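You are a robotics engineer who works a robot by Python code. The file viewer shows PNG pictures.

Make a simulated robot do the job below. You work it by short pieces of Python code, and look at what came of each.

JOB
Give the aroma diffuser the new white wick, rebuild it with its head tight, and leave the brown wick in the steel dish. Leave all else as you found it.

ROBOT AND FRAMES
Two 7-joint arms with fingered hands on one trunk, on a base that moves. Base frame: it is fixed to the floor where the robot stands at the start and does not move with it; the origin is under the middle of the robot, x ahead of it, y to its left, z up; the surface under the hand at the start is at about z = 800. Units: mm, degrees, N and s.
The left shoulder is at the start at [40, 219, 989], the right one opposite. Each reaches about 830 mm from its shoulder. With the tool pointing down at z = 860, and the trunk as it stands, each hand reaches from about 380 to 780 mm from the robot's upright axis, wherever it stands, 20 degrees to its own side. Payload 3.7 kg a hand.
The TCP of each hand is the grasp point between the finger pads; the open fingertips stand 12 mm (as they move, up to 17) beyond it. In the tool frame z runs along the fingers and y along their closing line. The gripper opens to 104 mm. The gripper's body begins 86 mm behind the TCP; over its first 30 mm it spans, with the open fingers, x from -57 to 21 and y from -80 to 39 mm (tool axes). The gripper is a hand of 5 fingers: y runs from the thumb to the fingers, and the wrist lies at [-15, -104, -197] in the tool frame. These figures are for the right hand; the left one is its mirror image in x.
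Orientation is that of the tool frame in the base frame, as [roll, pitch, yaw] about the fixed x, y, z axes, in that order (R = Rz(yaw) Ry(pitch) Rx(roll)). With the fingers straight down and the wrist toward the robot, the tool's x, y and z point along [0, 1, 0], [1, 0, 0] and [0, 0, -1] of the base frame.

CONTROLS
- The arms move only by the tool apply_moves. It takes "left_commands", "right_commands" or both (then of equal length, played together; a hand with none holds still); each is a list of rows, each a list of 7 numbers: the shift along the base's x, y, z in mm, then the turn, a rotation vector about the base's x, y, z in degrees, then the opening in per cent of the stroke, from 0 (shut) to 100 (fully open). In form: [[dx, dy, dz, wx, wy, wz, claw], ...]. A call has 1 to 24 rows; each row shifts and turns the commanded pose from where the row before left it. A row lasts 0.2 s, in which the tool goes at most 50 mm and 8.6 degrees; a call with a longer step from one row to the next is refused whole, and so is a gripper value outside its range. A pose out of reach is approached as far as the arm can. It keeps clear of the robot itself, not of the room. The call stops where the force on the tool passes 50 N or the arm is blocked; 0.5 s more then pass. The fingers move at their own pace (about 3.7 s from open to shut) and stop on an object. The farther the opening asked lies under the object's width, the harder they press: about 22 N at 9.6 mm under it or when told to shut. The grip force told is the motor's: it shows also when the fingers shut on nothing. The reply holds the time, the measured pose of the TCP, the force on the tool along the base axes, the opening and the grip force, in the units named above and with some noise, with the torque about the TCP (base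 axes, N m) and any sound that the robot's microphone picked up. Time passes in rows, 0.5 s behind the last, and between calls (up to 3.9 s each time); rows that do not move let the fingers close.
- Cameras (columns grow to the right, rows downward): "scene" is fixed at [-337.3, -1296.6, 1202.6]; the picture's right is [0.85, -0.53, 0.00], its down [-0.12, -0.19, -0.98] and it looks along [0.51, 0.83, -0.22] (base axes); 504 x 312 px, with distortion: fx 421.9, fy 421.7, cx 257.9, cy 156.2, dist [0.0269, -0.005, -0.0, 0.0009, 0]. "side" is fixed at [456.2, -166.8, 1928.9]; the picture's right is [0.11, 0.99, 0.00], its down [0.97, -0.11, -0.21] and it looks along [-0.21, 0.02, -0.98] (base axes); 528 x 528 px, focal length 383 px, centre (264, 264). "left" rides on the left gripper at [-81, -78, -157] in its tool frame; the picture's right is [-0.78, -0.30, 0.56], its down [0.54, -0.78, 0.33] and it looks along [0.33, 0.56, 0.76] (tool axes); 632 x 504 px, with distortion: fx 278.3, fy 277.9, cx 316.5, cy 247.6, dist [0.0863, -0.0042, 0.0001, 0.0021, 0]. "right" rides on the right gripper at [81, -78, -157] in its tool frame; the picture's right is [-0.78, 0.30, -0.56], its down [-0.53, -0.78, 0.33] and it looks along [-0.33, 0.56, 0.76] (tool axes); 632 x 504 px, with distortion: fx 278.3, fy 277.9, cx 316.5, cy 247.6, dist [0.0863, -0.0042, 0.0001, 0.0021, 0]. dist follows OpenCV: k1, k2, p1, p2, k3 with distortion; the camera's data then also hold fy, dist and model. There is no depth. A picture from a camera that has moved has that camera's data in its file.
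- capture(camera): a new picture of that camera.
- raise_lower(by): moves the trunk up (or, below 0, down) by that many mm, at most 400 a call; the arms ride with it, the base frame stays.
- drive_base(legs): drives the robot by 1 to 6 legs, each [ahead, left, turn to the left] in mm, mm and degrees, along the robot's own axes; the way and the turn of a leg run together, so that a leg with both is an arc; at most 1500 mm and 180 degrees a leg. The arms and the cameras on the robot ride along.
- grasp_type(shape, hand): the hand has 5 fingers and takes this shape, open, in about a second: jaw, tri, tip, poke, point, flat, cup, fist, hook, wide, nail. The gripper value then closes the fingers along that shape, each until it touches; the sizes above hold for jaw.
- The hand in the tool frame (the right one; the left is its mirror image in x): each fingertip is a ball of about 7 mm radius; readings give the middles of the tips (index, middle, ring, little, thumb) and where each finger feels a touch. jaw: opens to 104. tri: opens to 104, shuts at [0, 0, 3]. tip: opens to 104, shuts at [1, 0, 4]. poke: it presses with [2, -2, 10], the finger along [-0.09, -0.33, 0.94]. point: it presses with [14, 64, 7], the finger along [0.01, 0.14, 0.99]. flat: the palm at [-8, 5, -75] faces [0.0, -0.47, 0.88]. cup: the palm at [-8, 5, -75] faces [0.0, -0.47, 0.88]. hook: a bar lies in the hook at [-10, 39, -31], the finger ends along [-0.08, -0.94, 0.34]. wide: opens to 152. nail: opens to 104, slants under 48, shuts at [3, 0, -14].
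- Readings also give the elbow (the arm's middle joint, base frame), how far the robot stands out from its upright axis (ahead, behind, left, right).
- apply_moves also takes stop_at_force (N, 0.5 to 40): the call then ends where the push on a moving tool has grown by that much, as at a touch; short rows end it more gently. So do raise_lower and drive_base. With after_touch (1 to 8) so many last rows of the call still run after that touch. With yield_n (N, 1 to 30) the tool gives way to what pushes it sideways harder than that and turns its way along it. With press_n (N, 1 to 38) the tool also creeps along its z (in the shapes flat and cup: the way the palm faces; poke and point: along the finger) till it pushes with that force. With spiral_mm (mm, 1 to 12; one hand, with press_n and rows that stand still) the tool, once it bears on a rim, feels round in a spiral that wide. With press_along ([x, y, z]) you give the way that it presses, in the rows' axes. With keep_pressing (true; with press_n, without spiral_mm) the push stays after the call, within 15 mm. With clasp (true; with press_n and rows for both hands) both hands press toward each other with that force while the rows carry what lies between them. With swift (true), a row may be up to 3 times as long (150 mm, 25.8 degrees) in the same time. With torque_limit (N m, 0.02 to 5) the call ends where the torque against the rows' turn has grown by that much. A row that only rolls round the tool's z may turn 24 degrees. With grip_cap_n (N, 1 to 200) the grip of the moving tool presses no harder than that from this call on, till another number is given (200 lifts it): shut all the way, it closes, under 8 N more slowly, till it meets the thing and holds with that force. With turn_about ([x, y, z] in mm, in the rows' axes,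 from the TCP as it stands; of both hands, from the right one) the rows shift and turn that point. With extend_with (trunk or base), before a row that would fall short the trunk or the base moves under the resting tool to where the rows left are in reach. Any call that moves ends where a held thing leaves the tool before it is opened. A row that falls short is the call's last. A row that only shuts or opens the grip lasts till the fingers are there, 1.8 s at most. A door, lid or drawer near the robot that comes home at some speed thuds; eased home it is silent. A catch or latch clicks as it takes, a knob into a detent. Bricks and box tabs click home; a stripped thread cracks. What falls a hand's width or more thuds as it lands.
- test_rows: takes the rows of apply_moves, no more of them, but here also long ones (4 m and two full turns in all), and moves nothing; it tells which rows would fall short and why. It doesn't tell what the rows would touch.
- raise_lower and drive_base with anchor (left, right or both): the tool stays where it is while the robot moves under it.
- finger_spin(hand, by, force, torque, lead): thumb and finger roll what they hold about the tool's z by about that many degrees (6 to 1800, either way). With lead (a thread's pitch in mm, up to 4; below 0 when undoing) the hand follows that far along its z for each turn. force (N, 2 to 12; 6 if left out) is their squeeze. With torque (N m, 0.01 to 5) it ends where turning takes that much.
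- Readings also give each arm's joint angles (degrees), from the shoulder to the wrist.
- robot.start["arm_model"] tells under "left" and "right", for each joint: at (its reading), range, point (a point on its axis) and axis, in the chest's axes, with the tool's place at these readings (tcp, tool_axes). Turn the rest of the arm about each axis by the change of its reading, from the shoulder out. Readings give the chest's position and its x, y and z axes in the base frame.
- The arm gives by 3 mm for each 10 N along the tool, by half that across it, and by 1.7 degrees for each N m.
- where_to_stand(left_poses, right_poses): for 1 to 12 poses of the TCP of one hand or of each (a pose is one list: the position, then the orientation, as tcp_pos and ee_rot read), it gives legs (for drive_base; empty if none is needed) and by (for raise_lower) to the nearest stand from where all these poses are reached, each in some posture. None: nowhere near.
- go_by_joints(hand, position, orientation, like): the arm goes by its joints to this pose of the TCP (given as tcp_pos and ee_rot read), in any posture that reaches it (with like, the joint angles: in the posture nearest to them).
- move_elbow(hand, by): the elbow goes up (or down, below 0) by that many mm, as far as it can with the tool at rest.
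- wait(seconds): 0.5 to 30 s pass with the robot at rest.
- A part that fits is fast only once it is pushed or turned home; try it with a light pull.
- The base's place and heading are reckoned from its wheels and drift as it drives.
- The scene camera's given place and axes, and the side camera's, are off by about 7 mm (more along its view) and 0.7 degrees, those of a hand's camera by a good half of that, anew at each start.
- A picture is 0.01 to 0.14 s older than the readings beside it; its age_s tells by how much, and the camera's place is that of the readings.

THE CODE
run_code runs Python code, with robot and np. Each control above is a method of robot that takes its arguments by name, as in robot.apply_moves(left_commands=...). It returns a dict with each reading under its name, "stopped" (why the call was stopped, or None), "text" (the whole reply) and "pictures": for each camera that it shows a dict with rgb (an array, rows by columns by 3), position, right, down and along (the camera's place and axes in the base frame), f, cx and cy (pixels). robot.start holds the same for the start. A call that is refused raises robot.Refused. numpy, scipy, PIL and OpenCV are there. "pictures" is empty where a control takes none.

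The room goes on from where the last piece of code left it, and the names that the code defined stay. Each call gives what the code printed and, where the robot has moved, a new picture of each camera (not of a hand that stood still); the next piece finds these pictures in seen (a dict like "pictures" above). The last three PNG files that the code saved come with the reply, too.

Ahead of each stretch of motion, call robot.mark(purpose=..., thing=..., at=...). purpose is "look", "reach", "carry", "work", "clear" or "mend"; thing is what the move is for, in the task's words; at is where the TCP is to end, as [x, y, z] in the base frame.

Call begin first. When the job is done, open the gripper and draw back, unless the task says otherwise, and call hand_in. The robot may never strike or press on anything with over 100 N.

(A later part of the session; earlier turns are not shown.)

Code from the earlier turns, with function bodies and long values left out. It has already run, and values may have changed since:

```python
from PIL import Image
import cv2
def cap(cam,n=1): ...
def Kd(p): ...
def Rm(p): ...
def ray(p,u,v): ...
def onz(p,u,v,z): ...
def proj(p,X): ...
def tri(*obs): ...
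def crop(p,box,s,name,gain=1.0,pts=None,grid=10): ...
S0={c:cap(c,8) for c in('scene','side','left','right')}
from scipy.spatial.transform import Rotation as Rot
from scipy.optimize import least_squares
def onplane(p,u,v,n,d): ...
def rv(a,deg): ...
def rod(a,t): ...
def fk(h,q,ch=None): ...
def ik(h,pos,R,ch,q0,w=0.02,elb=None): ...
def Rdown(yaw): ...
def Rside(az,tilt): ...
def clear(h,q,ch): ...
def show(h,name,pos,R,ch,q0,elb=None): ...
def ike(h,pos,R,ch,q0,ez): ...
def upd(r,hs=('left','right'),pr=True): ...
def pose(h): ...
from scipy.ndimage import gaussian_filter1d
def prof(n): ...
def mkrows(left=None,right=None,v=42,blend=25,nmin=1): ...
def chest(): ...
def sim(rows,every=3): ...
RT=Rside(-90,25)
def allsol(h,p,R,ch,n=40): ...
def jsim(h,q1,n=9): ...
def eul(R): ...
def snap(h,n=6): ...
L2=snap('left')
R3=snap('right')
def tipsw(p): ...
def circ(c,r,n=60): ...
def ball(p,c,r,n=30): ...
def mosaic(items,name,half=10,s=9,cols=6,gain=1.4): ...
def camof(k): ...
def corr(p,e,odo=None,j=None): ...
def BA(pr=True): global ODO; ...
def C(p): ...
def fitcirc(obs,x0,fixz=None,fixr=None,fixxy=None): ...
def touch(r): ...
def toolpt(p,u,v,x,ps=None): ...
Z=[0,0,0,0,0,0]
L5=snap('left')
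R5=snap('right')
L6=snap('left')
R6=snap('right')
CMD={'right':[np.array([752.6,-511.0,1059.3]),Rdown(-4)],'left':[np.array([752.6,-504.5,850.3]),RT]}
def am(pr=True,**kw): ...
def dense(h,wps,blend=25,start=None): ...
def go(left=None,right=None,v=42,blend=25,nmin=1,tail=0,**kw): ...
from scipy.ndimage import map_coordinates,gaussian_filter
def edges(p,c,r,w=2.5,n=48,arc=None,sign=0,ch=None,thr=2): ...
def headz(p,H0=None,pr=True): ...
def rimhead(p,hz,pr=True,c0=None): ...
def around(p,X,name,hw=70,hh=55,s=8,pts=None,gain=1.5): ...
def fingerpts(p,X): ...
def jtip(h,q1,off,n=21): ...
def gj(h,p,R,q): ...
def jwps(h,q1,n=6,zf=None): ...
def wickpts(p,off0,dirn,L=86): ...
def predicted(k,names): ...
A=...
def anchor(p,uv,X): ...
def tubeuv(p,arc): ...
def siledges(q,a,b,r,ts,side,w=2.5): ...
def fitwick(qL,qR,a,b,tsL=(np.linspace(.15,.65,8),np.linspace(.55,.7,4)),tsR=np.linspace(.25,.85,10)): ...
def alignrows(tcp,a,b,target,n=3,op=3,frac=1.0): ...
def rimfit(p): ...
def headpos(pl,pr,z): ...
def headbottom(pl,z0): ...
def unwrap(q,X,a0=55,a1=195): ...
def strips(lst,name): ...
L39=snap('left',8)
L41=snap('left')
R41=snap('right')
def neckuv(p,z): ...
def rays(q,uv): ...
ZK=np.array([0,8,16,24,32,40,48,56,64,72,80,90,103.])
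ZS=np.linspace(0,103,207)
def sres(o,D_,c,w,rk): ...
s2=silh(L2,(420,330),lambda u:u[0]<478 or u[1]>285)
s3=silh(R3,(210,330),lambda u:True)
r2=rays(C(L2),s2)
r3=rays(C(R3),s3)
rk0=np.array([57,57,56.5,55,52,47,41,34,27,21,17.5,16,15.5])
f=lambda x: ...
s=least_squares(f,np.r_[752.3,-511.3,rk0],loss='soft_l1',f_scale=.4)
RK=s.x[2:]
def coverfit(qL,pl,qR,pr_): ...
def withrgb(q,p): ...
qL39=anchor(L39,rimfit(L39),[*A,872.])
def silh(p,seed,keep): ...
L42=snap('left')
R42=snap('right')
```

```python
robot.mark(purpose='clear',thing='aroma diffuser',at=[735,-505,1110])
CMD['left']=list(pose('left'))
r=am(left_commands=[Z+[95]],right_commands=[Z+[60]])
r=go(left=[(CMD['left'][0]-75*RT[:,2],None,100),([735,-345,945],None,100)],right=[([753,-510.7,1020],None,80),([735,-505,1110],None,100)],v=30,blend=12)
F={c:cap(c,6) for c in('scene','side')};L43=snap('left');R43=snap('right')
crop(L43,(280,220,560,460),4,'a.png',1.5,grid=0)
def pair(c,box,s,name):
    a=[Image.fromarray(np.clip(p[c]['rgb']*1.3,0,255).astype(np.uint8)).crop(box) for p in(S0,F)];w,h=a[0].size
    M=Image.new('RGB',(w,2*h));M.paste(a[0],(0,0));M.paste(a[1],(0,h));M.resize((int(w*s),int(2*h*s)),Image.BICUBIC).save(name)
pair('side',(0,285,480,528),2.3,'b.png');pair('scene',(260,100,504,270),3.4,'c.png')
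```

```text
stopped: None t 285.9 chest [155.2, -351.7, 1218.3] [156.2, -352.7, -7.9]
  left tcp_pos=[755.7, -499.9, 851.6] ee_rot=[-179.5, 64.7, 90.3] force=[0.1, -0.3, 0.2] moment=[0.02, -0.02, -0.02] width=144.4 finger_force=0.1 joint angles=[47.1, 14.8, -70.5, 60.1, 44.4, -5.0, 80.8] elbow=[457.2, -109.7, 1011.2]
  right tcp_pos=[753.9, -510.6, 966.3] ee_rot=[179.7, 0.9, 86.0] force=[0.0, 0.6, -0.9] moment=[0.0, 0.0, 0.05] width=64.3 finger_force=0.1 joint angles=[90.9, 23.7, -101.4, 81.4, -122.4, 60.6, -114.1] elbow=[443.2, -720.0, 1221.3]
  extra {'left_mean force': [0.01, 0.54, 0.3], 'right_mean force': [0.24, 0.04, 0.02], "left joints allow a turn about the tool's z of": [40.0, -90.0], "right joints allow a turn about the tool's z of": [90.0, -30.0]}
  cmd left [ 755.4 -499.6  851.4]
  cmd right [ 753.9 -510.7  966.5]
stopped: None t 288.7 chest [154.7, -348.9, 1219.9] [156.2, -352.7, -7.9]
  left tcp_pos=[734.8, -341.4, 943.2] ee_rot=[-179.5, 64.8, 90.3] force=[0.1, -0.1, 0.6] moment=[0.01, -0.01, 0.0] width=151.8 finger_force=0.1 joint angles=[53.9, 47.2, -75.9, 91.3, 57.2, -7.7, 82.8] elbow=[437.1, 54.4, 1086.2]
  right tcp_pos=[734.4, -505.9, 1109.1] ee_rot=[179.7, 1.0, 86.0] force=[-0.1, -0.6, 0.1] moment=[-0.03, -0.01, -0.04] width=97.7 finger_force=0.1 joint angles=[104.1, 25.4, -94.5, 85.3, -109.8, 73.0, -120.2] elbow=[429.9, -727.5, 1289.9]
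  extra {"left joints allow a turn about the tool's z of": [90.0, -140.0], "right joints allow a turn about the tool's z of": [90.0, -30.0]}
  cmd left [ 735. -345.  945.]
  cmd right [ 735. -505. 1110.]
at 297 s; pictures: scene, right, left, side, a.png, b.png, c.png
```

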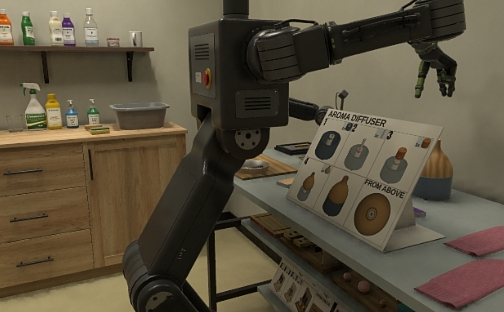

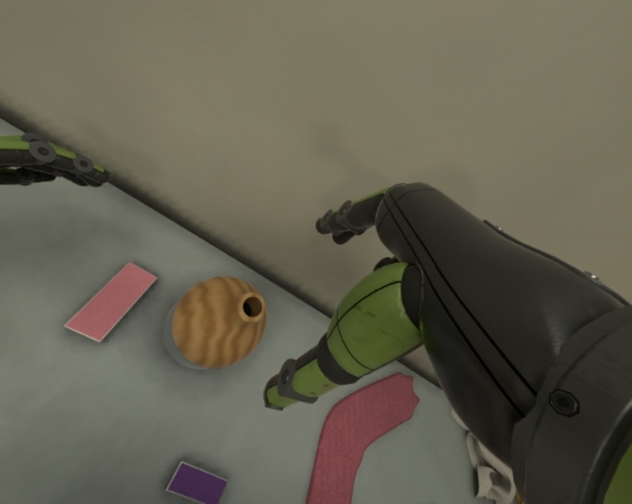

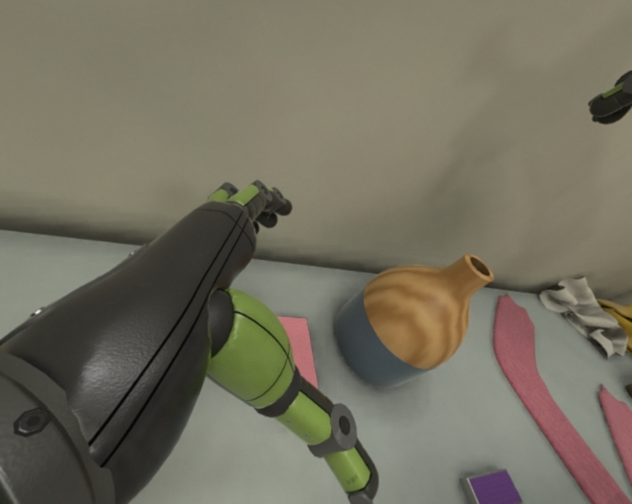

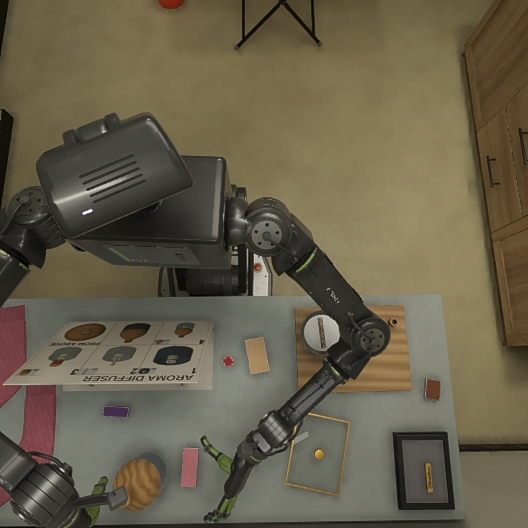

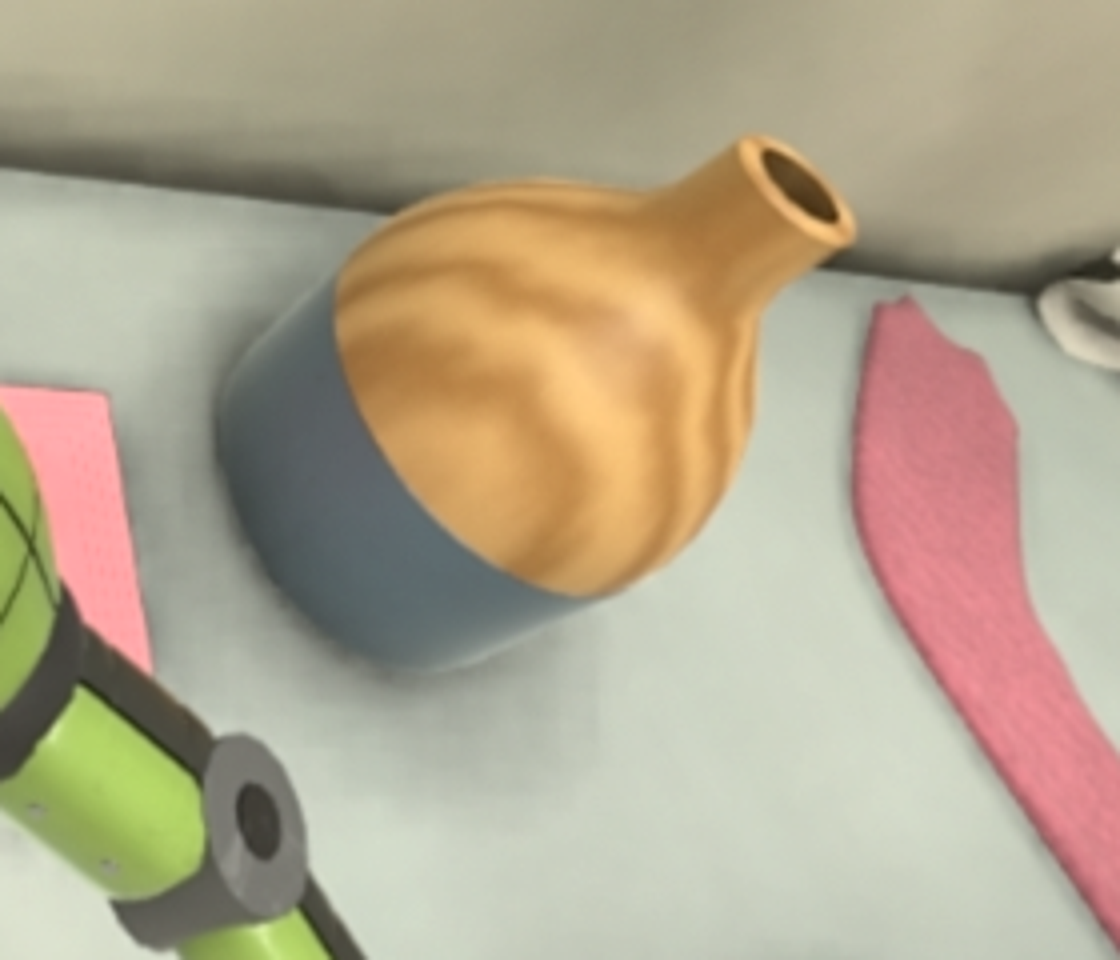

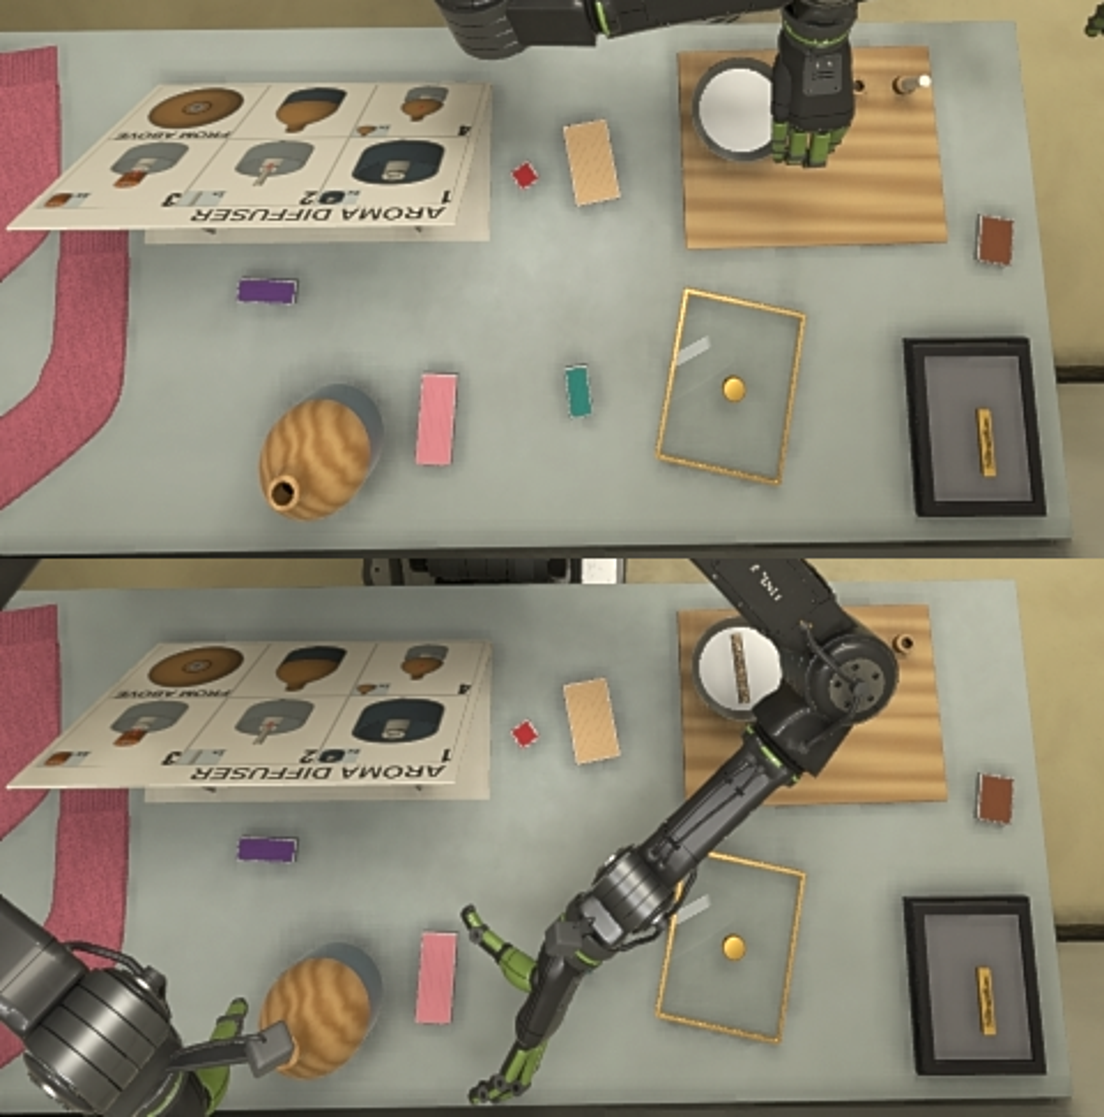

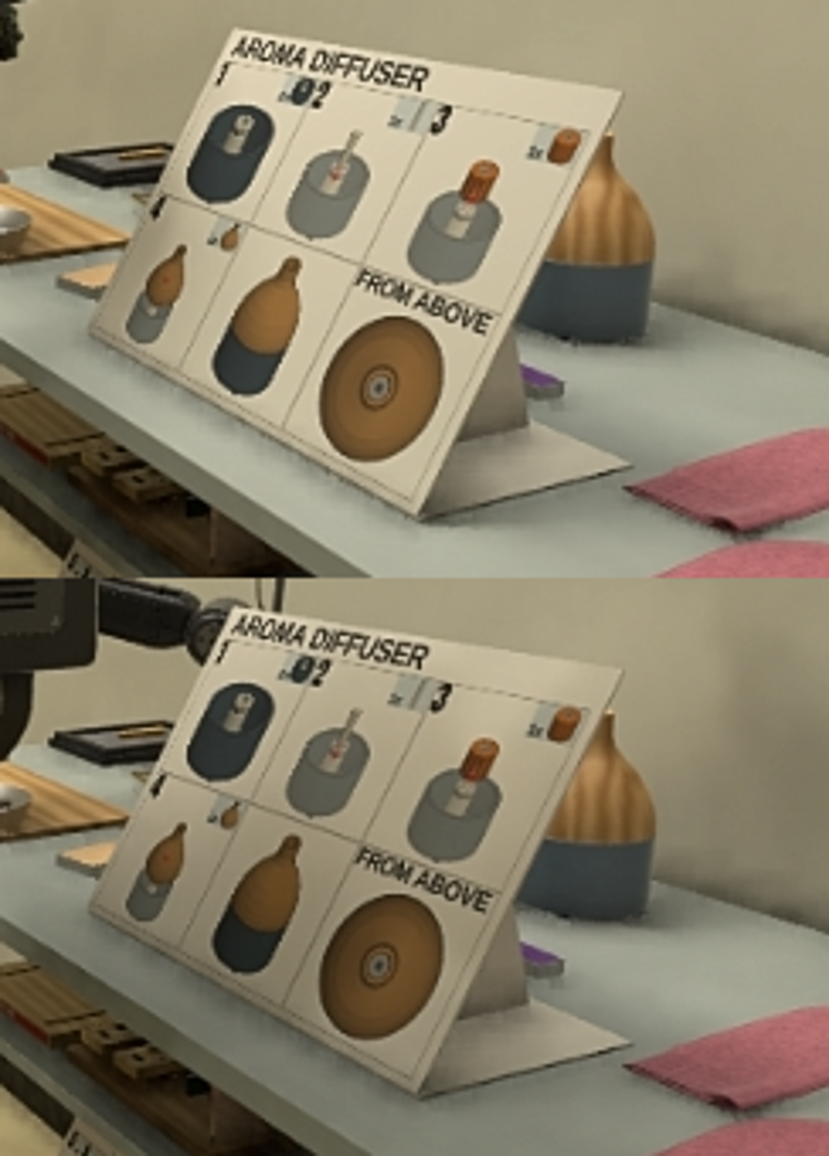

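Request:
hand_in()

```text
Handed in.
```

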